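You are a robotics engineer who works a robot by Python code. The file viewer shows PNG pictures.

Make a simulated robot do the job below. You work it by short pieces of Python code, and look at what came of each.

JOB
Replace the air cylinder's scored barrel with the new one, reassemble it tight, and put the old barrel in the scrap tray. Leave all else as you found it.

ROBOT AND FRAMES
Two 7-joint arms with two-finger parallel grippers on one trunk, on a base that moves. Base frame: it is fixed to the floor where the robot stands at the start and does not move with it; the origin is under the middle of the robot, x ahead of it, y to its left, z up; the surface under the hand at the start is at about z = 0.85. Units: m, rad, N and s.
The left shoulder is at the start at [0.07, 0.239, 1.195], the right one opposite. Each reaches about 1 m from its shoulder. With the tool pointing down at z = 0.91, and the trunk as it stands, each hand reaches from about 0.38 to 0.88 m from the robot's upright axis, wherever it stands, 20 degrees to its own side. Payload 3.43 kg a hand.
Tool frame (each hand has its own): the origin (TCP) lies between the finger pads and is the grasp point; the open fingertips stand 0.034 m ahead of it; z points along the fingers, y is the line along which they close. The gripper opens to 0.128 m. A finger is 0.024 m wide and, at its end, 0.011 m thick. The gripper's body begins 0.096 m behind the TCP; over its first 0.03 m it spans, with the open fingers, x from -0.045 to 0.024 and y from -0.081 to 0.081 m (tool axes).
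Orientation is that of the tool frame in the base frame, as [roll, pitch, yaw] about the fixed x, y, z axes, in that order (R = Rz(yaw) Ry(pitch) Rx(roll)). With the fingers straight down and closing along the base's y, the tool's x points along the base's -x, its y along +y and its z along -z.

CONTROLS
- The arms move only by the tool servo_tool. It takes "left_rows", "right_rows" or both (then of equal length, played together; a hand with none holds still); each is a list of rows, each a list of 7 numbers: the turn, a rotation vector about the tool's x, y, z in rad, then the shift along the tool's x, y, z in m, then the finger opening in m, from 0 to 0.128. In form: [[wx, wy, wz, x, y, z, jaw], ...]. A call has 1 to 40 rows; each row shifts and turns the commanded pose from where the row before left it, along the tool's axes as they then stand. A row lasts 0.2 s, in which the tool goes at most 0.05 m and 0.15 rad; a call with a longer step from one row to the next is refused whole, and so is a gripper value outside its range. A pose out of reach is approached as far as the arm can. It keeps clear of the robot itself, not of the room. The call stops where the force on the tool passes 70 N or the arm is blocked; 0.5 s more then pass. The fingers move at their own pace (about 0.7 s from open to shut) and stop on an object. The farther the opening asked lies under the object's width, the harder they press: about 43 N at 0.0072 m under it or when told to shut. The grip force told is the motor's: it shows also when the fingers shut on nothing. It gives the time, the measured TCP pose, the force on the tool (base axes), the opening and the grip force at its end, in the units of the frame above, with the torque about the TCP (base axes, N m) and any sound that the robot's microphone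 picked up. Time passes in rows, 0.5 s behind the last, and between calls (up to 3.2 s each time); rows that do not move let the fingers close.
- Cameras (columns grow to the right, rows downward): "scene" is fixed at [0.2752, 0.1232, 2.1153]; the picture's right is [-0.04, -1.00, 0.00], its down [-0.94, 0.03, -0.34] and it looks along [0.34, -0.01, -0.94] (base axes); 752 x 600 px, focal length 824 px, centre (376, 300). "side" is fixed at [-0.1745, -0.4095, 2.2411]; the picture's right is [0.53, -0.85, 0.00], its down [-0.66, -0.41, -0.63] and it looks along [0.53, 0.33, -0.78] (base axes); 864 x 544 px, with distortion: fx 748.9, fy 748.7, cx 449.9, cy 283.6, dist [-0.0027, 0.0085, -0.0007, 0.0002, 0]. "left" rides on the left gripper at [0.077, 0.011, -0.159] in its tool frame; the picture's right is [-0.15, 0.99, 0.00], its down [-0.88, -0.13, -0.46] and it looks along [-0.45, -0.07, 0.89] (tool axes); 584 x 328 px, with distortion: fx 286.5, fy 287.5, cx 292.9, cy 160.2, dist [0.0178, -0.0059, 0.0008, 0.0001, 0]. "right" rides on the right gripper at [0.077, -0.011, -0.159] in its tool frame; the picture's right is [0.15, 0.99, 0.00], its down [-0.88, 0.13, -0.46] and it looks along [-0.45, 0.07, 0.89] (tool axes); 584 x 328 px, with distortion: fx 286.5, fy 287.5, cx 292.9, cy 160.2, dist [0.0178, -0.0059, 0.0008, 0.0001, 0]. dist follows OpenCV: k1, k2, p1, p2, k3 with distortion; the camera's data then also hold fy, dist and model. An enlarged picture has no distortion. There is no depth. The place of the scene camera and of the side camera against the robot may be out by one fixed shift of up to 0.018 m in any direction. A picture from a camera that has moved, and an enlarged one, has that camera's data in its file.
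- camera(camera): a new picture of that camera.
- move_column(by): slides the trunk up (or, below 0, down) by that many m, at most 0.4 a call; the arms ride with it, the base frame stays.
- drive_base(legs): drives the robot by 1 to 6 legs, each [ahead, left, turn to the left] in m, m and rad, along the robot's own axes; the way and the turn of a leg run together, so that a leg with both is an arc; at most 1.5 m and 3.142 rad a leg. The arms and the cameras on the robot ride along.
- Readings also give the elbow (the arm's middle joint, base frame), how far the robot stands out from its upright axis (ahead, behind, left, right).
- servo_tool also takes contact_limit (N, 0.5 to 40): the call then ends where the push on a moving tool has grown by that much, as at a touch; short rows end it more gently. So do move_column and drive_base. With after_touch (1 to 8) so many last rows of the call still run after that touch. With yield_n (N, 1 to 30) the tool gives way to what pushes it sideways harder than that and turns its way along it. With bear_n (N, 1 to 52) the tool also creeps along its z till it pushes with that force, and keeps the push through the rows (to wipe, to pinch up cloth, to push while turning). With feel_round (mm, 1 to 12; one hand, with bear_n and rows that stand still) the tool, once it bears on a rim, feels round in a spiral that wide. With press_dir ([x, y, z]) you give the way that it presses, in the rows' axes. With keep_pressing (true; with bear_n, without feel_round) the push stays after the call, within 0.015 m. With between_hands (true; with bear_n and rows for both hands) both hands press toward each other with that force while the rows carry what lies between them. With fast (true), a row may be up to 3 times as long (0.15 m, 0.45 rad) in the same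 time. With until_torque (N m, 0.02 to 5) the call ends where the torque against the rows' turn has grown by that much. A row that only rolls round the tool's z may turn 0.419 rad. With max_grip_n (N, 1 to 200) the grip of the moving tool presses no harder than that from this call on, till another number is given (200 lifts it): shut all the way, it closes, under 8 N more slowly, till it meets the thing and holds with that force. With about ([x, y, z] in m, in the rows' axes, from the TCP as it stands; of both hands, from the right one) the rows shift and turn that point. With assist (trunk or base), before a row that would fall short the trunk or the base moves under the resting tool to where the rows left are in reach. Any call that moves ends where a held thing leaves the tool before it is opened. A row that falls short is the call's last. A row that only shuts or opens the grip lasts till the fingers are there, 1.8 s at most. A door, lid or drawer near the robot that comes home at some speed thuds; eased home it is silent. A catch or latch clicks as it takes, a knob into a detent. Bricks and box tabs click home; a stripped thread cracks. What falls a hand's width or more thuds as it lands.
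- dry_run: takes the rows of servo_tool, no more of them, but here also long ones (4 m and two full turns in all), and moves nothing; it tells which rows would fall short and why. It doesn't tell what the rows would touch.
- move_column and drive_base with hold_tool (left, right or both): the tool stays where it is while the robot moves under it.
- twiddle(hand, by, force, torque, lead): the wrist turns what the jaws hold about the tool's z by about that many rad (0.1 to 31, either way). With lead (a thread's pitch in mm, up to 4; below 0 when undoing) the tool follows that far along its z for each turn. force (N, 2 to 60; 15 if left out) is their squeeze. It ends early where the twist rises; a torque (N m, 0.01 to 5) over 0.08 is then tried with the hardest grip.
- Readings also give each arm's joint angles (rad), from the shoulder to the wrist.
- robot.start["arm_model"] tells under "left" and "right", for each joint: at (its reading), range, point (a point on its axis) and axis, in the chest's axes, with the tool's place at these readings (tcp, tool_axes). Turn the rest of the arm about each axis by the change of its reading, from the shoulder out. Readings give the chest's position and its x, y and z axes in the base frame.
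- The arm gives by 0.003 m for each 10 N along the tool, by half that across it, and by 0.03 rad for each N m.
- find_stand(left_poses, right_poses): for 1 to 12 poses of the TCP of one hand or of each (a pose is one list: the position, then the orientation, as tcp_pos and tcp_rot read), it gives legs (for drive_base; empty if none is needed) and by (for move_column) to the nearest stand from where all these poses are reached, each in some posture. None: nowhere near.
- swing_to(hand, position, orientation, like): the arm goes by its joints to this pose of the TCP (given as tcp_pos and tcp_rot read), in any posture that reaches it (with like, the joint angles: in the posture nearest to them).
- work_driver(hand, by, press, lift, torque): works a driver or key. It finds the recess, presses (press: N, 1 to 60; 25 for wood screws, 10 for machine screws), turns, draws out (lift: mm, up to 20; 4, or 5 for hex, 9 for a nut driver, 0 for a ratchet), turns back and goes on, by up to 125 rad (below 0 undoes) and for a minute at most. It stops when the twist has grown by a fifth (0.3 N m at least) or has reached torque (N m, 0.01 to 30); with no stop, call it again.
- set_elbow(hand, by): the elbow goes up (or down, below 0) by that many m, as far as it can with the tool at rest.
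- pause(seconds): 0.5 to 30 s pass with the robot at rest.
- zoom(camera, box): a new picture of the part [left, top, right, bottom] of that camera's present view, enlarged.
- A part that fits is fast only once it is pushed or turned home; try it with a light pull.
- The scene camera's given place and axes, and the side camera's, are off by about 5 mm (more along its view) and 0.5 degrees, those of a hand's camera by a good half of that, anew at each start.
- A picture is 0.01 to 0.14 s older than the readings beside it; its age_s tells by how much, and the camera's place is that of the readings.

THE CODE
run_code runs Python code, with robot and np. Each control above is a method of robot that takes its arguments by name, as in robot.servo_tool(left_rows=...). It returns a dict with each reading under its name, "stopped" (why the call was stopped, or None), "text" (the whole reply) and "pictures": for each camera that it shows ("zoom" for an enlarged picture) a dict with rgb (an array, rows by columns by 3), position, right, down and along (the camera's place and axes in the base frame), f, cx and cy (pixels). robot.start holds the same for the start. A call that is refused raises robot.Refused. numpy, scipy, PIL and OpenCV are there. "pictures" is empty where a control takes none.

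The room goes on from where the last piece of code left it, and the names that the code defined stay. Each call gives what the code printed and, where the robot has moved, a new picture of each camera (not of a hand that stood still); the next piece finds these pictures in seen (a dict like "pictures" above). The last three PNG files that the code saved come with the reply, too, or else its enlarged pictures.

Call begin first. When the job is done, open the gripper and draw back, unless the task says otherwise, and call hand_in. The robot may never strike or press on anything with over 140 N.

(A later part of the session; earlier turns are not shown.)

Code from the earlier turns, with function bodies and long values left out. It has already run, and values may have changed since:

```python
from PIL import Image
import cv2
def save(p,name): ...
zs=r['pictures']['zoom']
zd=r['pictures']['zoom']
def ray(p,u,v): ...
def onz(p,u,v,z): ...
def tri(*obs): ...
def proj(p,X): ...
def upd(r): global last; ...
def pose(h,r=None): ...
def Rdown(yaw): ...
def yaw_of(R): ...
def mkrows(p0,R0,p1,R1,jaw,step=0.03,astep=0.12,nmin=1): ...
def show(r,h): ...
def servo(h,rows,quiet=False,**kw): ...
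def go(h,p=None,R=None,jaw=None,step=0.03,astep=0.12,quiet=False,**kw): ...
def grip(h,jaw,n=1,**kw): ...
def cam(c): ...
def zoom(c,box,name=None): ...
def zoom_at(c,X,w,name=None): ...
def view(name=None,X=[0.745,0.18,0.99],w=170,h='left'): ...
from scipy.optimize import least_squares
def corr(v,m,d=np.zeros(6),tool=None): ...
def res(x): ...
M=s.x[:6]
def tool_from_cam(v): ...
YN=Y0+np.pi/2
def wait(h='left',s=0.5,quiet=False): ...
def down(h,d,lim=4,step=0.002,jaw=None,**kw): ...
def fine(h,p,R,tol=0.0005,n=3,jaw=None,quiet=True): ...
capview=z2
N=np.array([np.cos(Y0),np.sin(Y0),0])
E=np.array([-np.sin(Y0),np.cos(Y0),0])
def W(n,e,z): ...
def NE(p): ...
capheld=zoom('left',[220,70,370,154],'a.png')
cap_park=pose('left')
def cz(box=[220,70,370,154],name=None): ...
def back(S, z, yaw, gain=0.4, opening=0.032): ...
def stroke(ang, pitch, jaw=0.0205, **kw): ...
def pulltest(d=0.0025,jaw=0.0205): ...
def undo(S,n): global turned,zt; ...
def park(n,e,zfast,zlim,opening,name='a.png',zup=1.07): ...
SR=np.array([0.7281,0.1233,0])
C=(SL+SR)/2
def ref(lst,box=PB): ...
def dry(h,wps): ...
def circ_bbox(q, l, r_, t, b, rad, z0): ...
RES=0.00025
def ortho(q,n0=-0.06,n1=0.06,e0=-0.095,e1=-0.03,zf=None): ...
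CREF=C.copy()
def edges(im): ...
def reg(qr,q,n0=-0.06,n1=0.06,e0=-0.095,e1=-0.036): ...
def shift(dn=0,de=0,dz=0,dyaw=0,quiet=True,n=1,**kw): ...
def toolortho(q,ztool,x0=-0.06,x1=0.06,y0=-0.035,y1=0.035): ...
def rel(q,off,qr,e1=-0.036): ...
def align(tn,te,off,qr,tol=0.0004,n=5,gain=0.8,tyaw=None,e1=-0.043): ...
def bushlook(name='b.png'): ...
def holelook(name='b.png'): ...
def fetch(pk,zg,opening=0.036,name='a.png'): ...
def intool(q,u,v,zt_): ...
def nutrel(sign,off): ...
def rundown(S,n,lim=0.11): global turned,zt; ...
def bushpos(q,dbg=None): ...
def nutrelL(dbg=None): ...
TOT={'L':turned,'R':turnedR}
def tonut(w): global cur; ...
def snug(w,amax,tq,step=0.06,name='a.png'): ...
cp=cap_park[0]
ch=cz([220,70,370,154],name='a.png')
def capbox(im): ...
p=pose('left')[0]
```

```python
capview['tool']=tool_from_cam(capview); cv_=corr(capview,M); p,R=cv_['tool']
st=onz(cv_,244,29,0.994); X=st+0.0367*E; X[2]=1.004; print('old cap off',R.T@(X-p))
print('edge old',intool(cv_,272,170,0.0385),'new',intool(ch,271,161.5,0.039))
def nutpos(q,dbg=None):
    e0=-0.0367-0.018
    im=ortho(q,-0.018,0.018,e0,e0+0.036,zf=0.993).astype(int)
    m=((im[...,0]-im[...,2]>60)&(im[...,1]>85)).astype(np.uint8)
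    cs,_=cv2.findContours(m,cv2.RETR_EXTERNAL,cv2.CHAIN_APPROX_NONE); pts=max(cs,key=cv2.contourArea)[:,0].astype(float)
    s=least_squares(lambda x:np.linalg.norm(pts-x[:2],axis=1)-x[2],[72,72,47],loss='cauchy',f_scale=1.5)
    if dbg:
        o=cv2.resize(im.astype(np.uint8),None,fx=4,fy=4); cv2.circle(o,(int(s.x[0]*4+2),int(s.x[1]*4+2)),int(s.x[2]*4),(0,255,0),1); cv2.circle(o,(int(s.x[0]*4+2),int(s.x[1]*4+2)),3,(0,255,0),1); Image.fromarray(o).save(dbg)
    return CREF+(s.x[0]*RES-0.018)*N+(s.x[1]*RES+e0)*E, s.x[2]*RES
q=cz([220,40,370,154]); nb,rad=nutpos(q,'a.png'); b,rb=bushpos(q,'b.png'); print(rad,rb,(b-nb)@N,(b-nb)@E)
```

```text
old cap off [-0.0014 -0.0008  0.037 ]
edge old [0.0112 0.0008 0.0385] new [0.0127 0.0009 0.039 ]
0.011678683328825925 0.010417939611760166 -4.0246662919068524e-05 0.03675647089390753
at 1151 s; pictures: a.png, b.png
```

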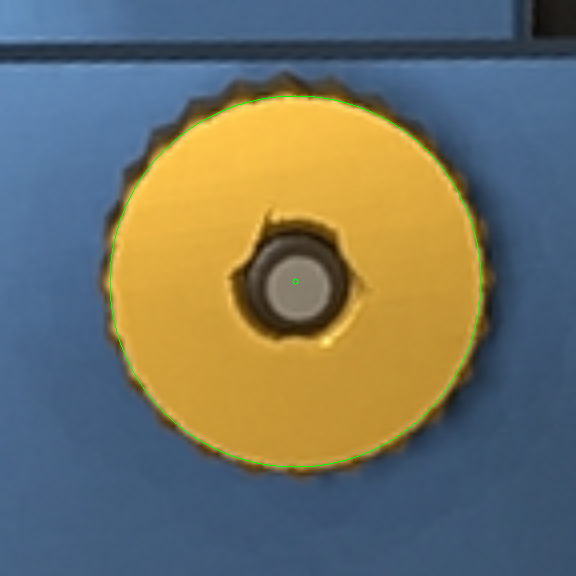

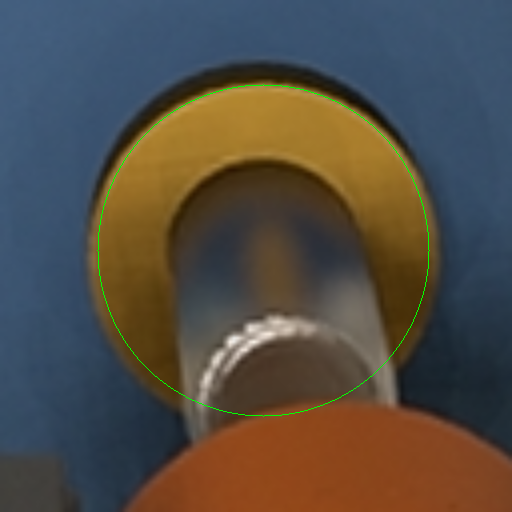

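```python
COFF=np.array([0.0002,-0.0004,0.039])
def caprel():
    q=cz([220,40,370,154]); nb,rad=nutpos(q); p,R=q['tool']; X=p+R@COFF
    d=np.array([(X-nb)@N,(X-nb)@E-0.0368,X[2]]); print('  cap-rod',d,'r %.4f'%rad); return d
d=caprel()
shift(-0.8*d[0],-0.8*d[1],1.023-d[2],n=10); wait(); d=caprel()
for i in range(6):
    if np.hypot(*d[:2])<0.0005 and d[2]<1.019: break
    dz=-0.0015 if d[2]>1.0178 else 0
    shift(-0.6*d[0],-0.6*d[1],dz,n=2); wait(quiet=True); d=caprel()
r=down('left',0.018,4,step=0.001); wait(); d=caprel()
q=cz([220,70,370,154],name='b.png')
zoom_at('side',[0.748,0.177,1.02],144,'c.png');
```

```text
cap-rod [ 0.0003 -0.0008  1.0561] r 0.0117
left t 1153.6 p [0.7401 0.1579 1.0631] yaw 1.296 z [-0.0026  0.0039 -1.    ] F [-0.6, 0.0, -0.6] T [0.01, 0.0, 0.02] w 0.0239 g 27.8  
    meanF [-0.11, 0.18, -0.09]
  cap-rod [ 0.0014 -0.0008  1.0241] r 0.0117
  cap-rod [-0.0001 -0.0021  1.0226] r 0.0117
  cap-rod [-0.0003 -0.0006  1.021 ] r 0.0117
  cap-rod [-0.0003  0.0006  1.0188] r 0.0117
  cap-rod [0.0002 0.0007 1.0177] r 0.0117
  cap-rod [0.0007 0.0001 1.0173] r 0.0116
  cap-rod [ 0.0001 -0.0003  1.0182] r 0.0117
left t 1163.4 p [0.7387 0.1601 1.0484] yaw 1.296 z [-0.0036  0.0041 -1.    ] F [-0.2, 0.7, 0.2] T [0.02, 0.06, 0.03] w 0.0239 g 26.9 STOP: stopped in row 13 (left hand): the force on the tool changed by as much as was asked; the commanded pose now lies on the row's line, as far along as the tool got
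left t 1163.9 p [0.7384 0.1599 1.0484] yaw 1.296 z [-0.0021  0.0058 -1.    ] F [-0.9, 1.7, -0.7] T [0.09, 0.0, 0.02] w 0.0239 g 27.4  
    meanF [-0.65, 0.84, -0.52]
  cap-rod [0.0002 0.0004 1.0093] r 0.0117
at 1164 s; pictures: scene, left, side, b.png, c.png
```

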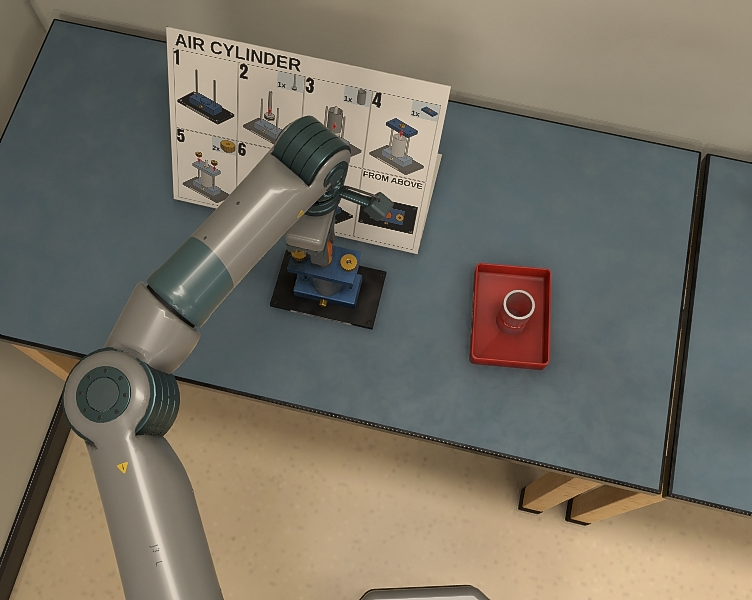

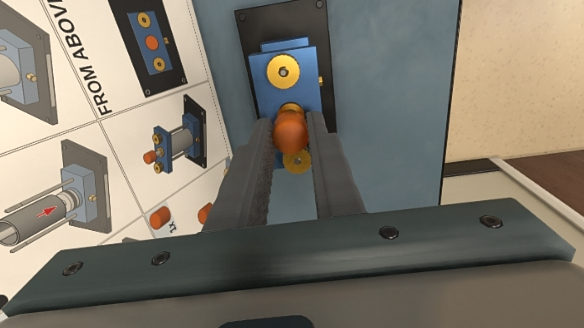

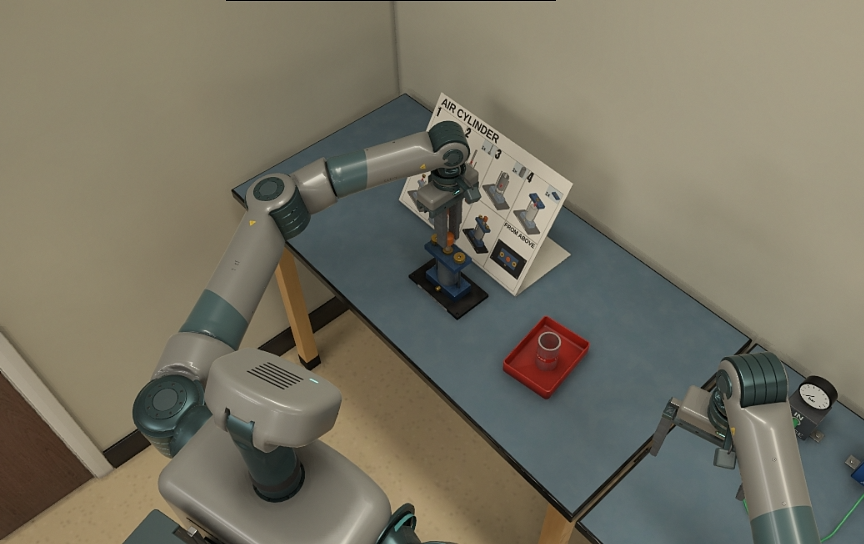

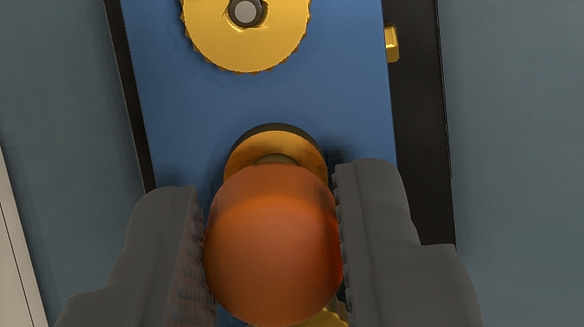

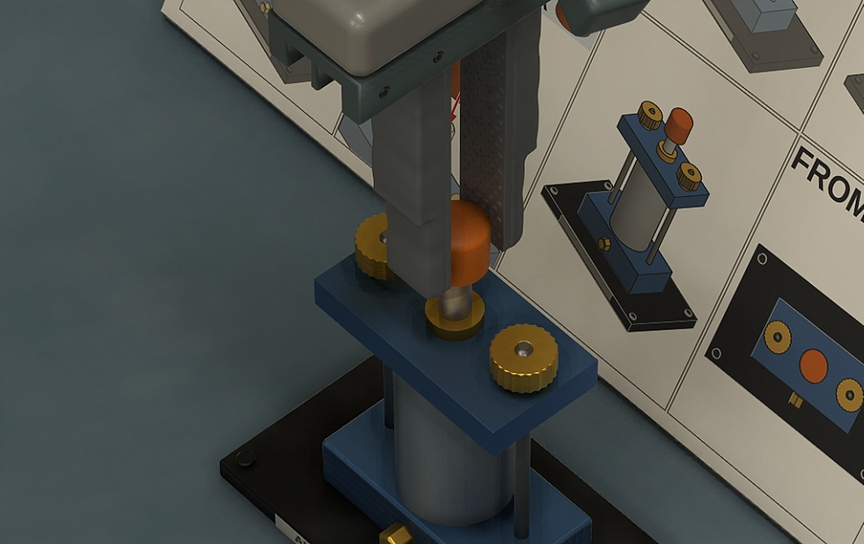

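```python
for i in range(14):
    r=shift(dz=-0.001,quiet=True); r=wait(quiet=True)
    print(r['left_tcp_pos'],r['left_mean force'],[l for l in r['text'].split('\n') if 'sound' in l.lower()])
    if r['left_mean force'][2]>16: break
q=cz([220,70,370,154],name='b.png')
zoom_at('side',[0.748,0.177,1.02],144,'c.png');
```

```text
[0.7384, 0.1598, 1.0484] [-0.38, 2.23, 1.88] []
[0.7384, 0.1598, 1.0484] [-0.8, 2.51, 3.38] []
[0.738, 0.1605, 1.0472] [-0.81, 1.6, 3.65] []
[0.738, 0.1604, 1.0469] [-0.38, 2.64, 5.19] []
[0.7387, 0.159, 1.0456] [-0.8, 3.14, 6.3] []
[0.7387, 0.159, 1.0454] [-0.8, 3.74, 6.75] []
[0.7389, 0.1605, 1.0458] [-0.68, 3.82, 8.25] []
[0.7388, 0.1608, 1.0456] [-0.19, 2.45, 8.17] []
[0.7388, 0.1608, 1.0456] [-0.62, 2.27, 8.92] []
[0.7382, 0.1591, 1.0455] [-0.58, 2.3, 10.62] []
[0.7379, 0.159, 1.045] [1.1, 4.32, 12.24] []
[0.7375, 0.1599, 1.0409] [1.68, 3.28, 9.95] []
[0.738, 0.1602, 1.0397] [0.03, 3.8, 10.05] []
[0.7379, 0.1602, 1.0394] [1.64, 4.95, 12.29] []
at 1177 s; pictures: scene, left, side, b.png, c.png
```

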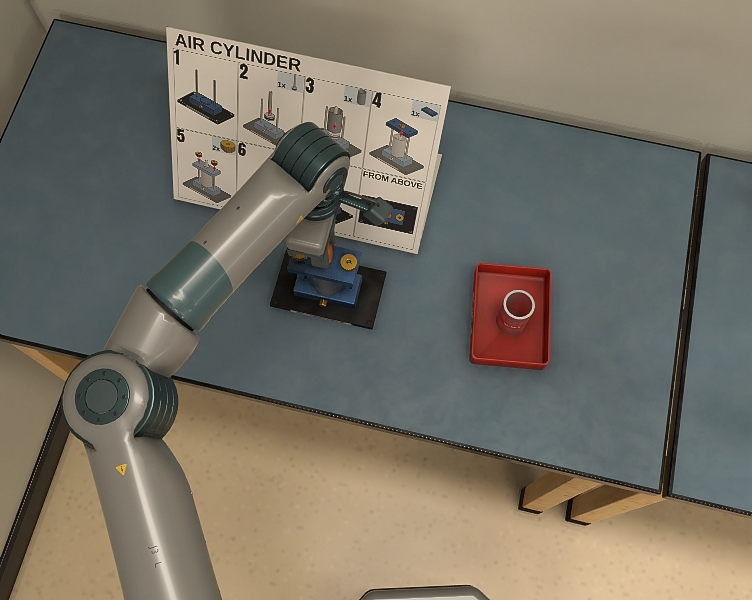

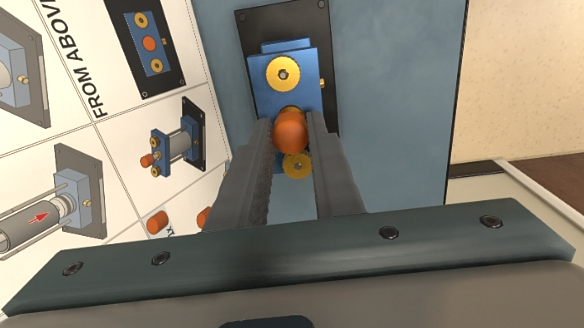

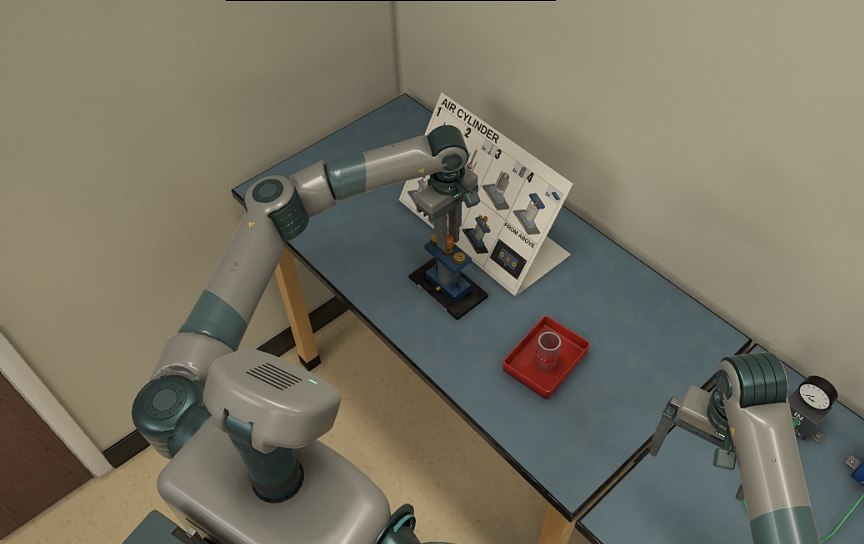

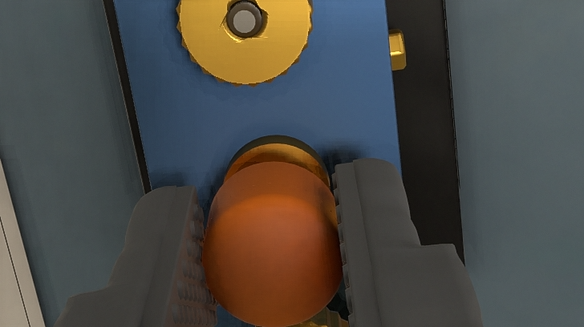

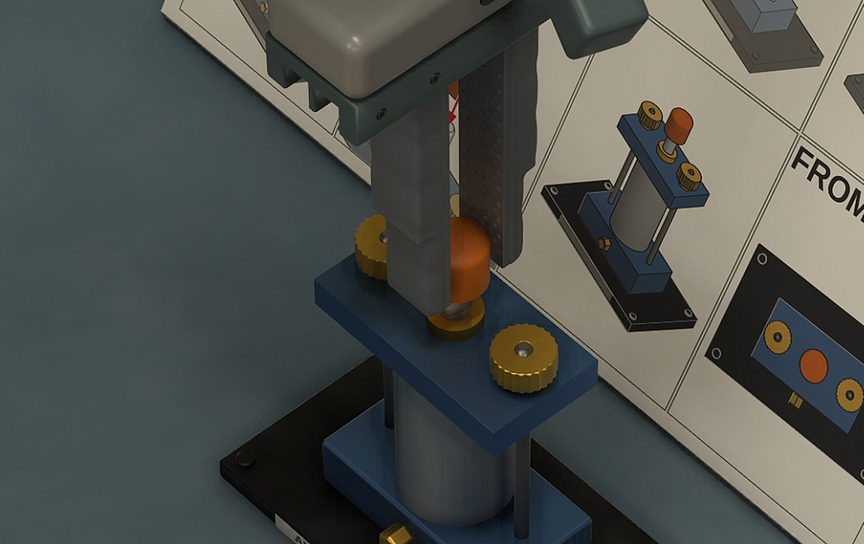

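```python
for i in range(6):
    r=shift(dz=-0.001,quiet=True); r=wait(quiet=True)
    print(r['left_tcp_pos'],r['left_mean force'],[l for l in r['text'].split('\n') if 'sound' in l.lower()])
    if r['left_mean force'][2]>19: break
zoom_at('side',[0.748,0.177,1.02],144,'a.png')
for i in range(14):
    r=shift(dz=0.0015,quiet=True); r=wait(quiet=True)
    print(r['left_tcp_pos'],r['left_mean force'])
    if r['left_tcp_pos'][2]>1.046 or r['left_mean force'][2]<-5: break
zoom_at('side',[0.748,0.177,1.02],144,'c.png');
```

```text
[0.738, 0.1602, 1.0394] [-0.51, 4.4, 12.75] []
[0.7378, 0.1602, 1.0393] [1.54, 4.84, 14.89] []
[0.7378, 0.1602, 1.0393] [1.79, 5.29, 16.6] []
[0.7377, 0.1602, 1.0392] [1.53, 5.49, 18.44] []
[0.7379, 0.1602, 1.0392] [-0.19, 5.34, 20.58] []
[0.7378, 0.1602, 1.0392] [1.32, 5.42, 19.04]
[0.738, 0.1602, 1.0392] [-0.9, 4.79, 15.53]
[0.7381, 0.1602, 1.0392] [-0.87, 4.51, 13.12]
[0.7379, 0.1602, 1.0392] [1.42, 4.42, 10.05]
[0.7379, 0.1602, 1.0392] [2.1, 4.68, 5.86]
[0.7378, 0.1602, 1.0392] [1.25, 2.5, 3.94]
[0.7378, 0.1602, 1.0392] [1.87, 3.2, 1.95]
[0.7377, 0.1602, 1.0394] [2.03, 1.48, -1.8]
[0.738, 0.1595, 1.042] [-0.37, -0.09, -1.59]
[0.7382, 0.1611, 1.042] [-0.25, 0.05, -1.64]
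[0.7385, 0.1594, 1.044] [-1.48, 1.5, -3.17]
[0.7384, 0.1608, 1.0449] [-1.22, 1.56, -2.96]
[0.7375, 0.1592, 1.0475] [-0.21, 2.21, -2.89]
at 1195 s; pictures: scene, left, side, a.png, c.png
```

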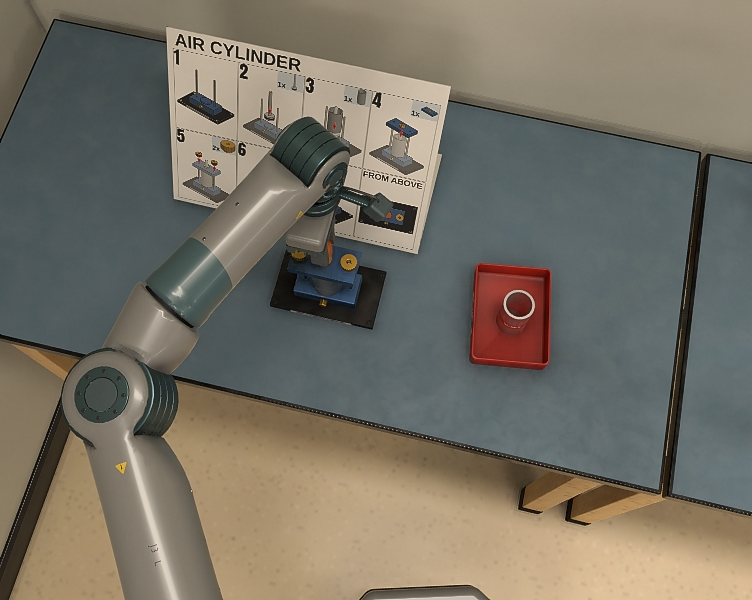

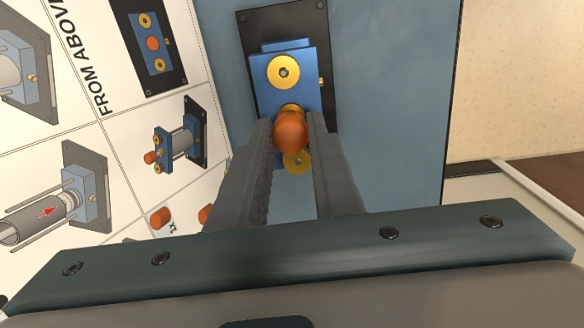

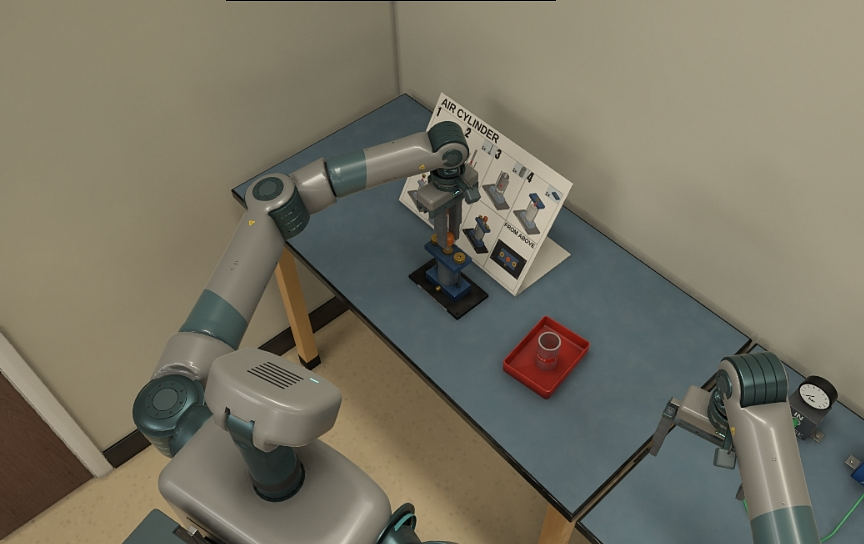

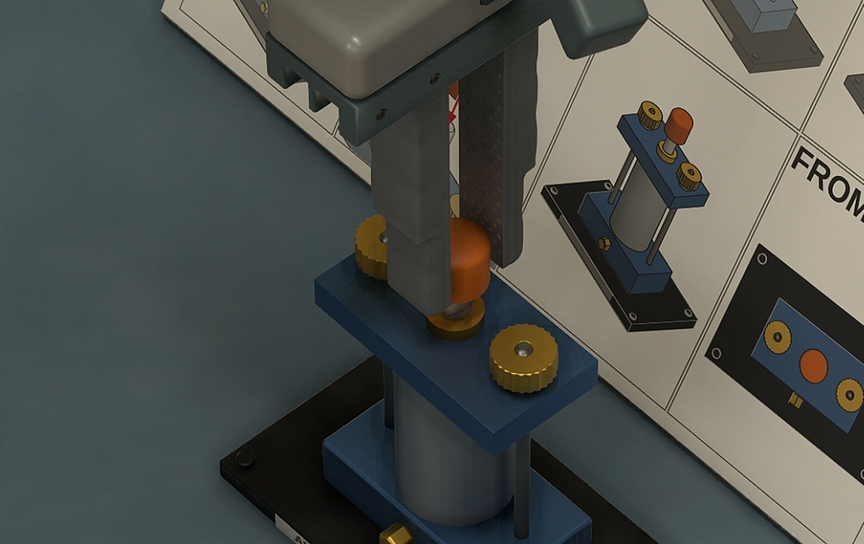

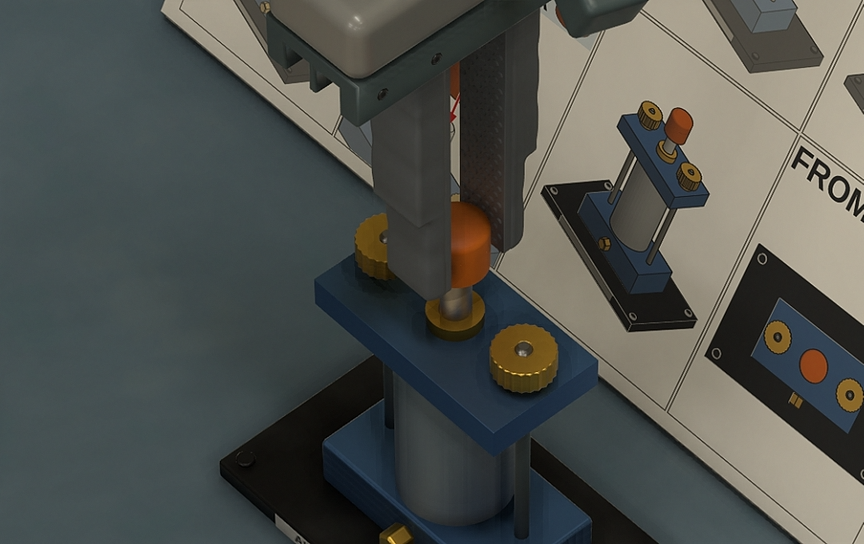

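```python
for i in range(18):
    r=shift(dz=-0.0015,quiet=True); r=wait(quiet=True)
    print(r['left_tcp_pos'],r['left_mean force'])
    if r['left_mean force'][2]>16: break
for i in range(10):
    r=shift(dz=0.0012,quiet=True); r=wait(quiet=True)
    if r['left_mean force'][2]<4: break
show(r,'left')
grip('left',0.06,n=2)
go('left',C+[0,0,1.11],YN,step=0.015)
go('left',[0.60,0.42,1.14],0.0,jaw=0.128)
wait(s=2)
f1=zoom('side',[380,222,530,322]); f2=zoom('scene',[266,226,396,330])
Image.fromarray(np.hstack([zd['rgb'][:,150:650],f1['rgb'][:,150:650]])).save('a.png')
Image.fromarray(np.hstack([zs['rgb'][:,100:600],f2['rgb'][:,100:600]])).save('b.png')
zoom('side',[480,290,620,410],'c.png');
```

```text
[0.7376, 0.1592, 1.0471] [-1.49, 2.97, -0.05]
[0.7378, 0.1594, 1.0457] [-1.26, 1.47, -0.71]
[0.7384, 0.1609, 1.0446] [0.12, 0.09, -1.83]
[0.7385, 0.16, 1.0416] [-1.21, 0.31, -1.34]
[0.7395, 0.1595, 1.04] [-1.57, 1.77, -0.28]
[0.7381, 0.1588, 1.0392] [-0.74, 4.36, 0.8]
[0.7379, 0.1589, 1.0389] [1.4, 3.71, 3.13]
[0.738, 0.1589, 1.0389] [-0.12, 3.26, 5.57]
[0.7378, 0.159, 1.0389] [1.27, 2.96, 9.11]
[0.7377, 0.159, 1.0389] [1.7, 3.43, 10.9]
[0.7377, 0.1589, 1.0388] [1.41, 4.34, 14.44]
[0.7385, 0.159, 1.0404] [-0.22, 2.9, 16.37]
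left t 1211.8 p [0.7385 0.1588 1.0404] yaw 1.296 z [-0.0003  0.0011 -1.    ] F [-0.9, 3.0, 4.1] T [0.08, 0.03, 0.0] w 0.0239 g 27.3  
left t 1213.4 p [0.7391 0.1601 1.039 ] yaw 1.295 z [-0.0022  0.0017 -1.    ] F [-0.2, 1.5, -1.1] T [0.01, 0.0, 0.02] w 0.0603 g 0.0  
left t 1215.0 p [0.7377 0.1586 1.107 ] yaw 1.292 z [ 0.0059  0.0004 -1.    ] F [0.4, 0.1, 0.3] T [-0.01, 0.0, 0.01] w 0.0603 g 0.0  
left t 1217.8 p [0.5996 0.4196 1.1427] yaw -0.001 z [-0.006  -0.0036 -1.    ] F [0.6, -0.4, -0.1] T [0.0, 0.01, 0.01] w 0.128 g 0.0  
left t 1219.8 p [0.5993 0.4198 1.1427] yaw 0.001 z [-0.008  -0.0006 -1.    ] F [0.8, -0.2, -0.4] T [0.0, -0.02, 0.01] w 0.128 g 0.1  
    meanF [-0.16, -0.04, 0.16]
at 1220 s; pictures: scene, left, side, a.png, b.png, c.png
```

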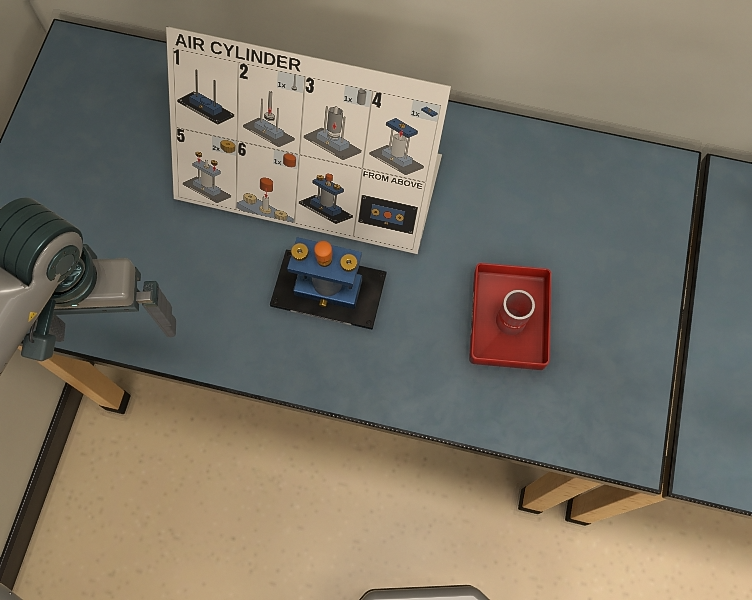

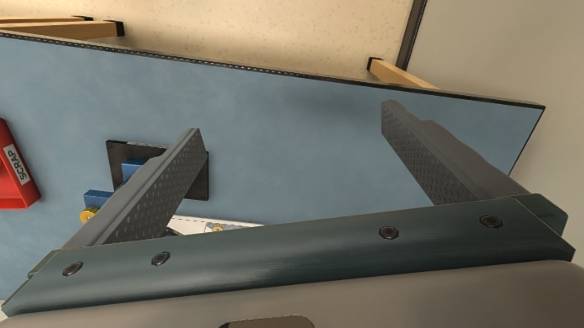

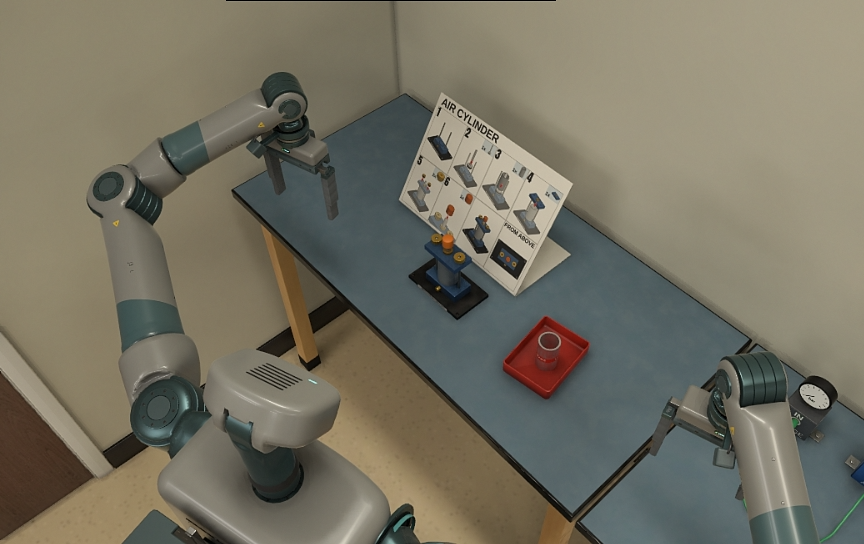

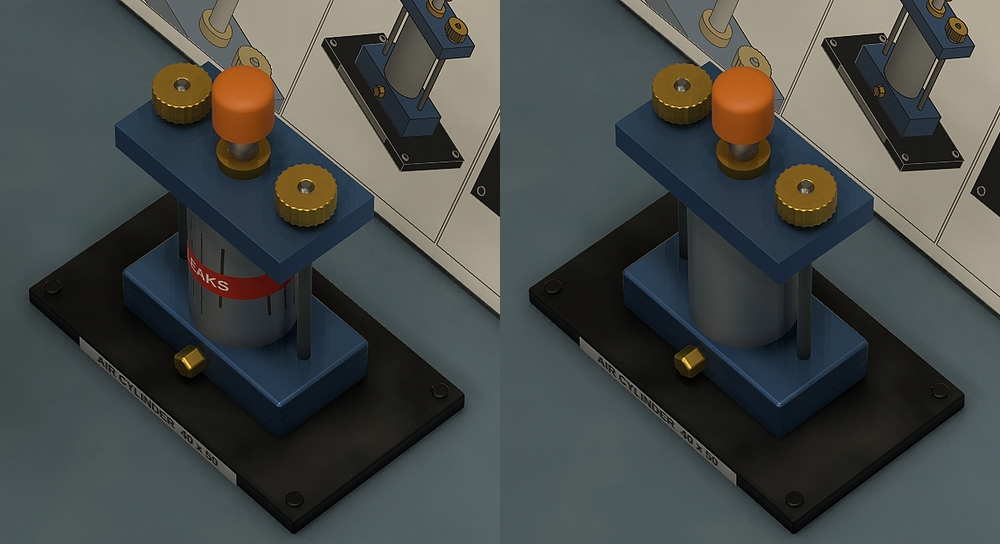

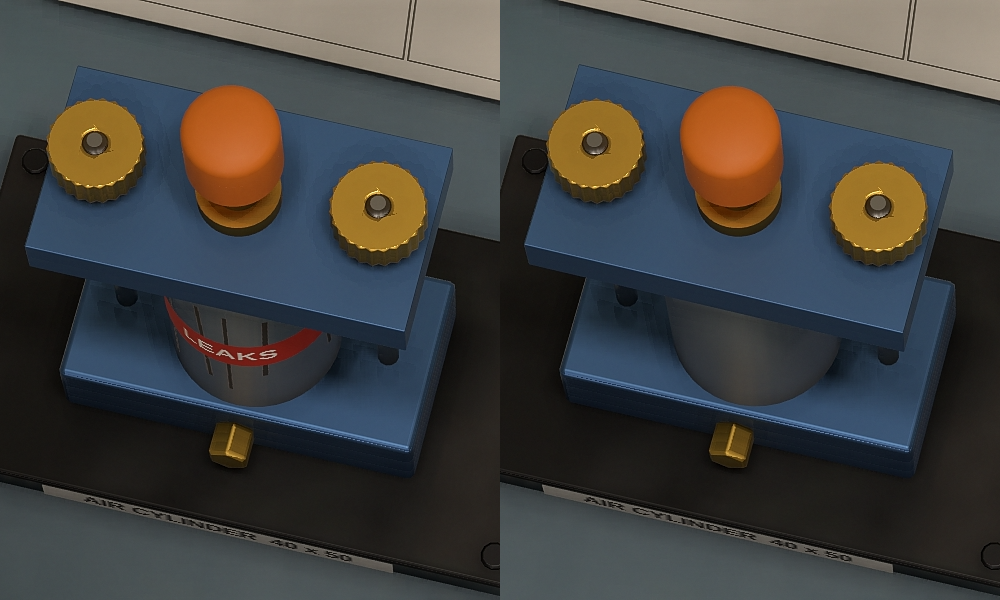

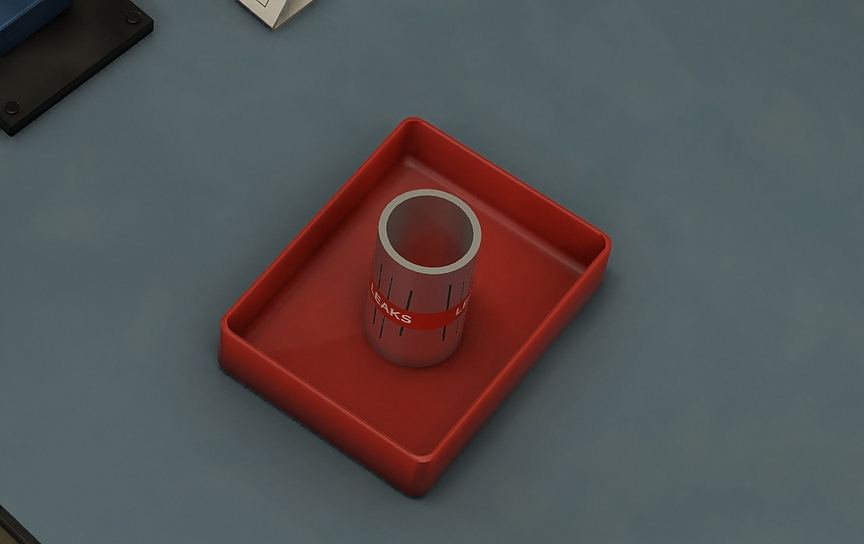

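Request:
hand_in()

```text
Handed in.
```

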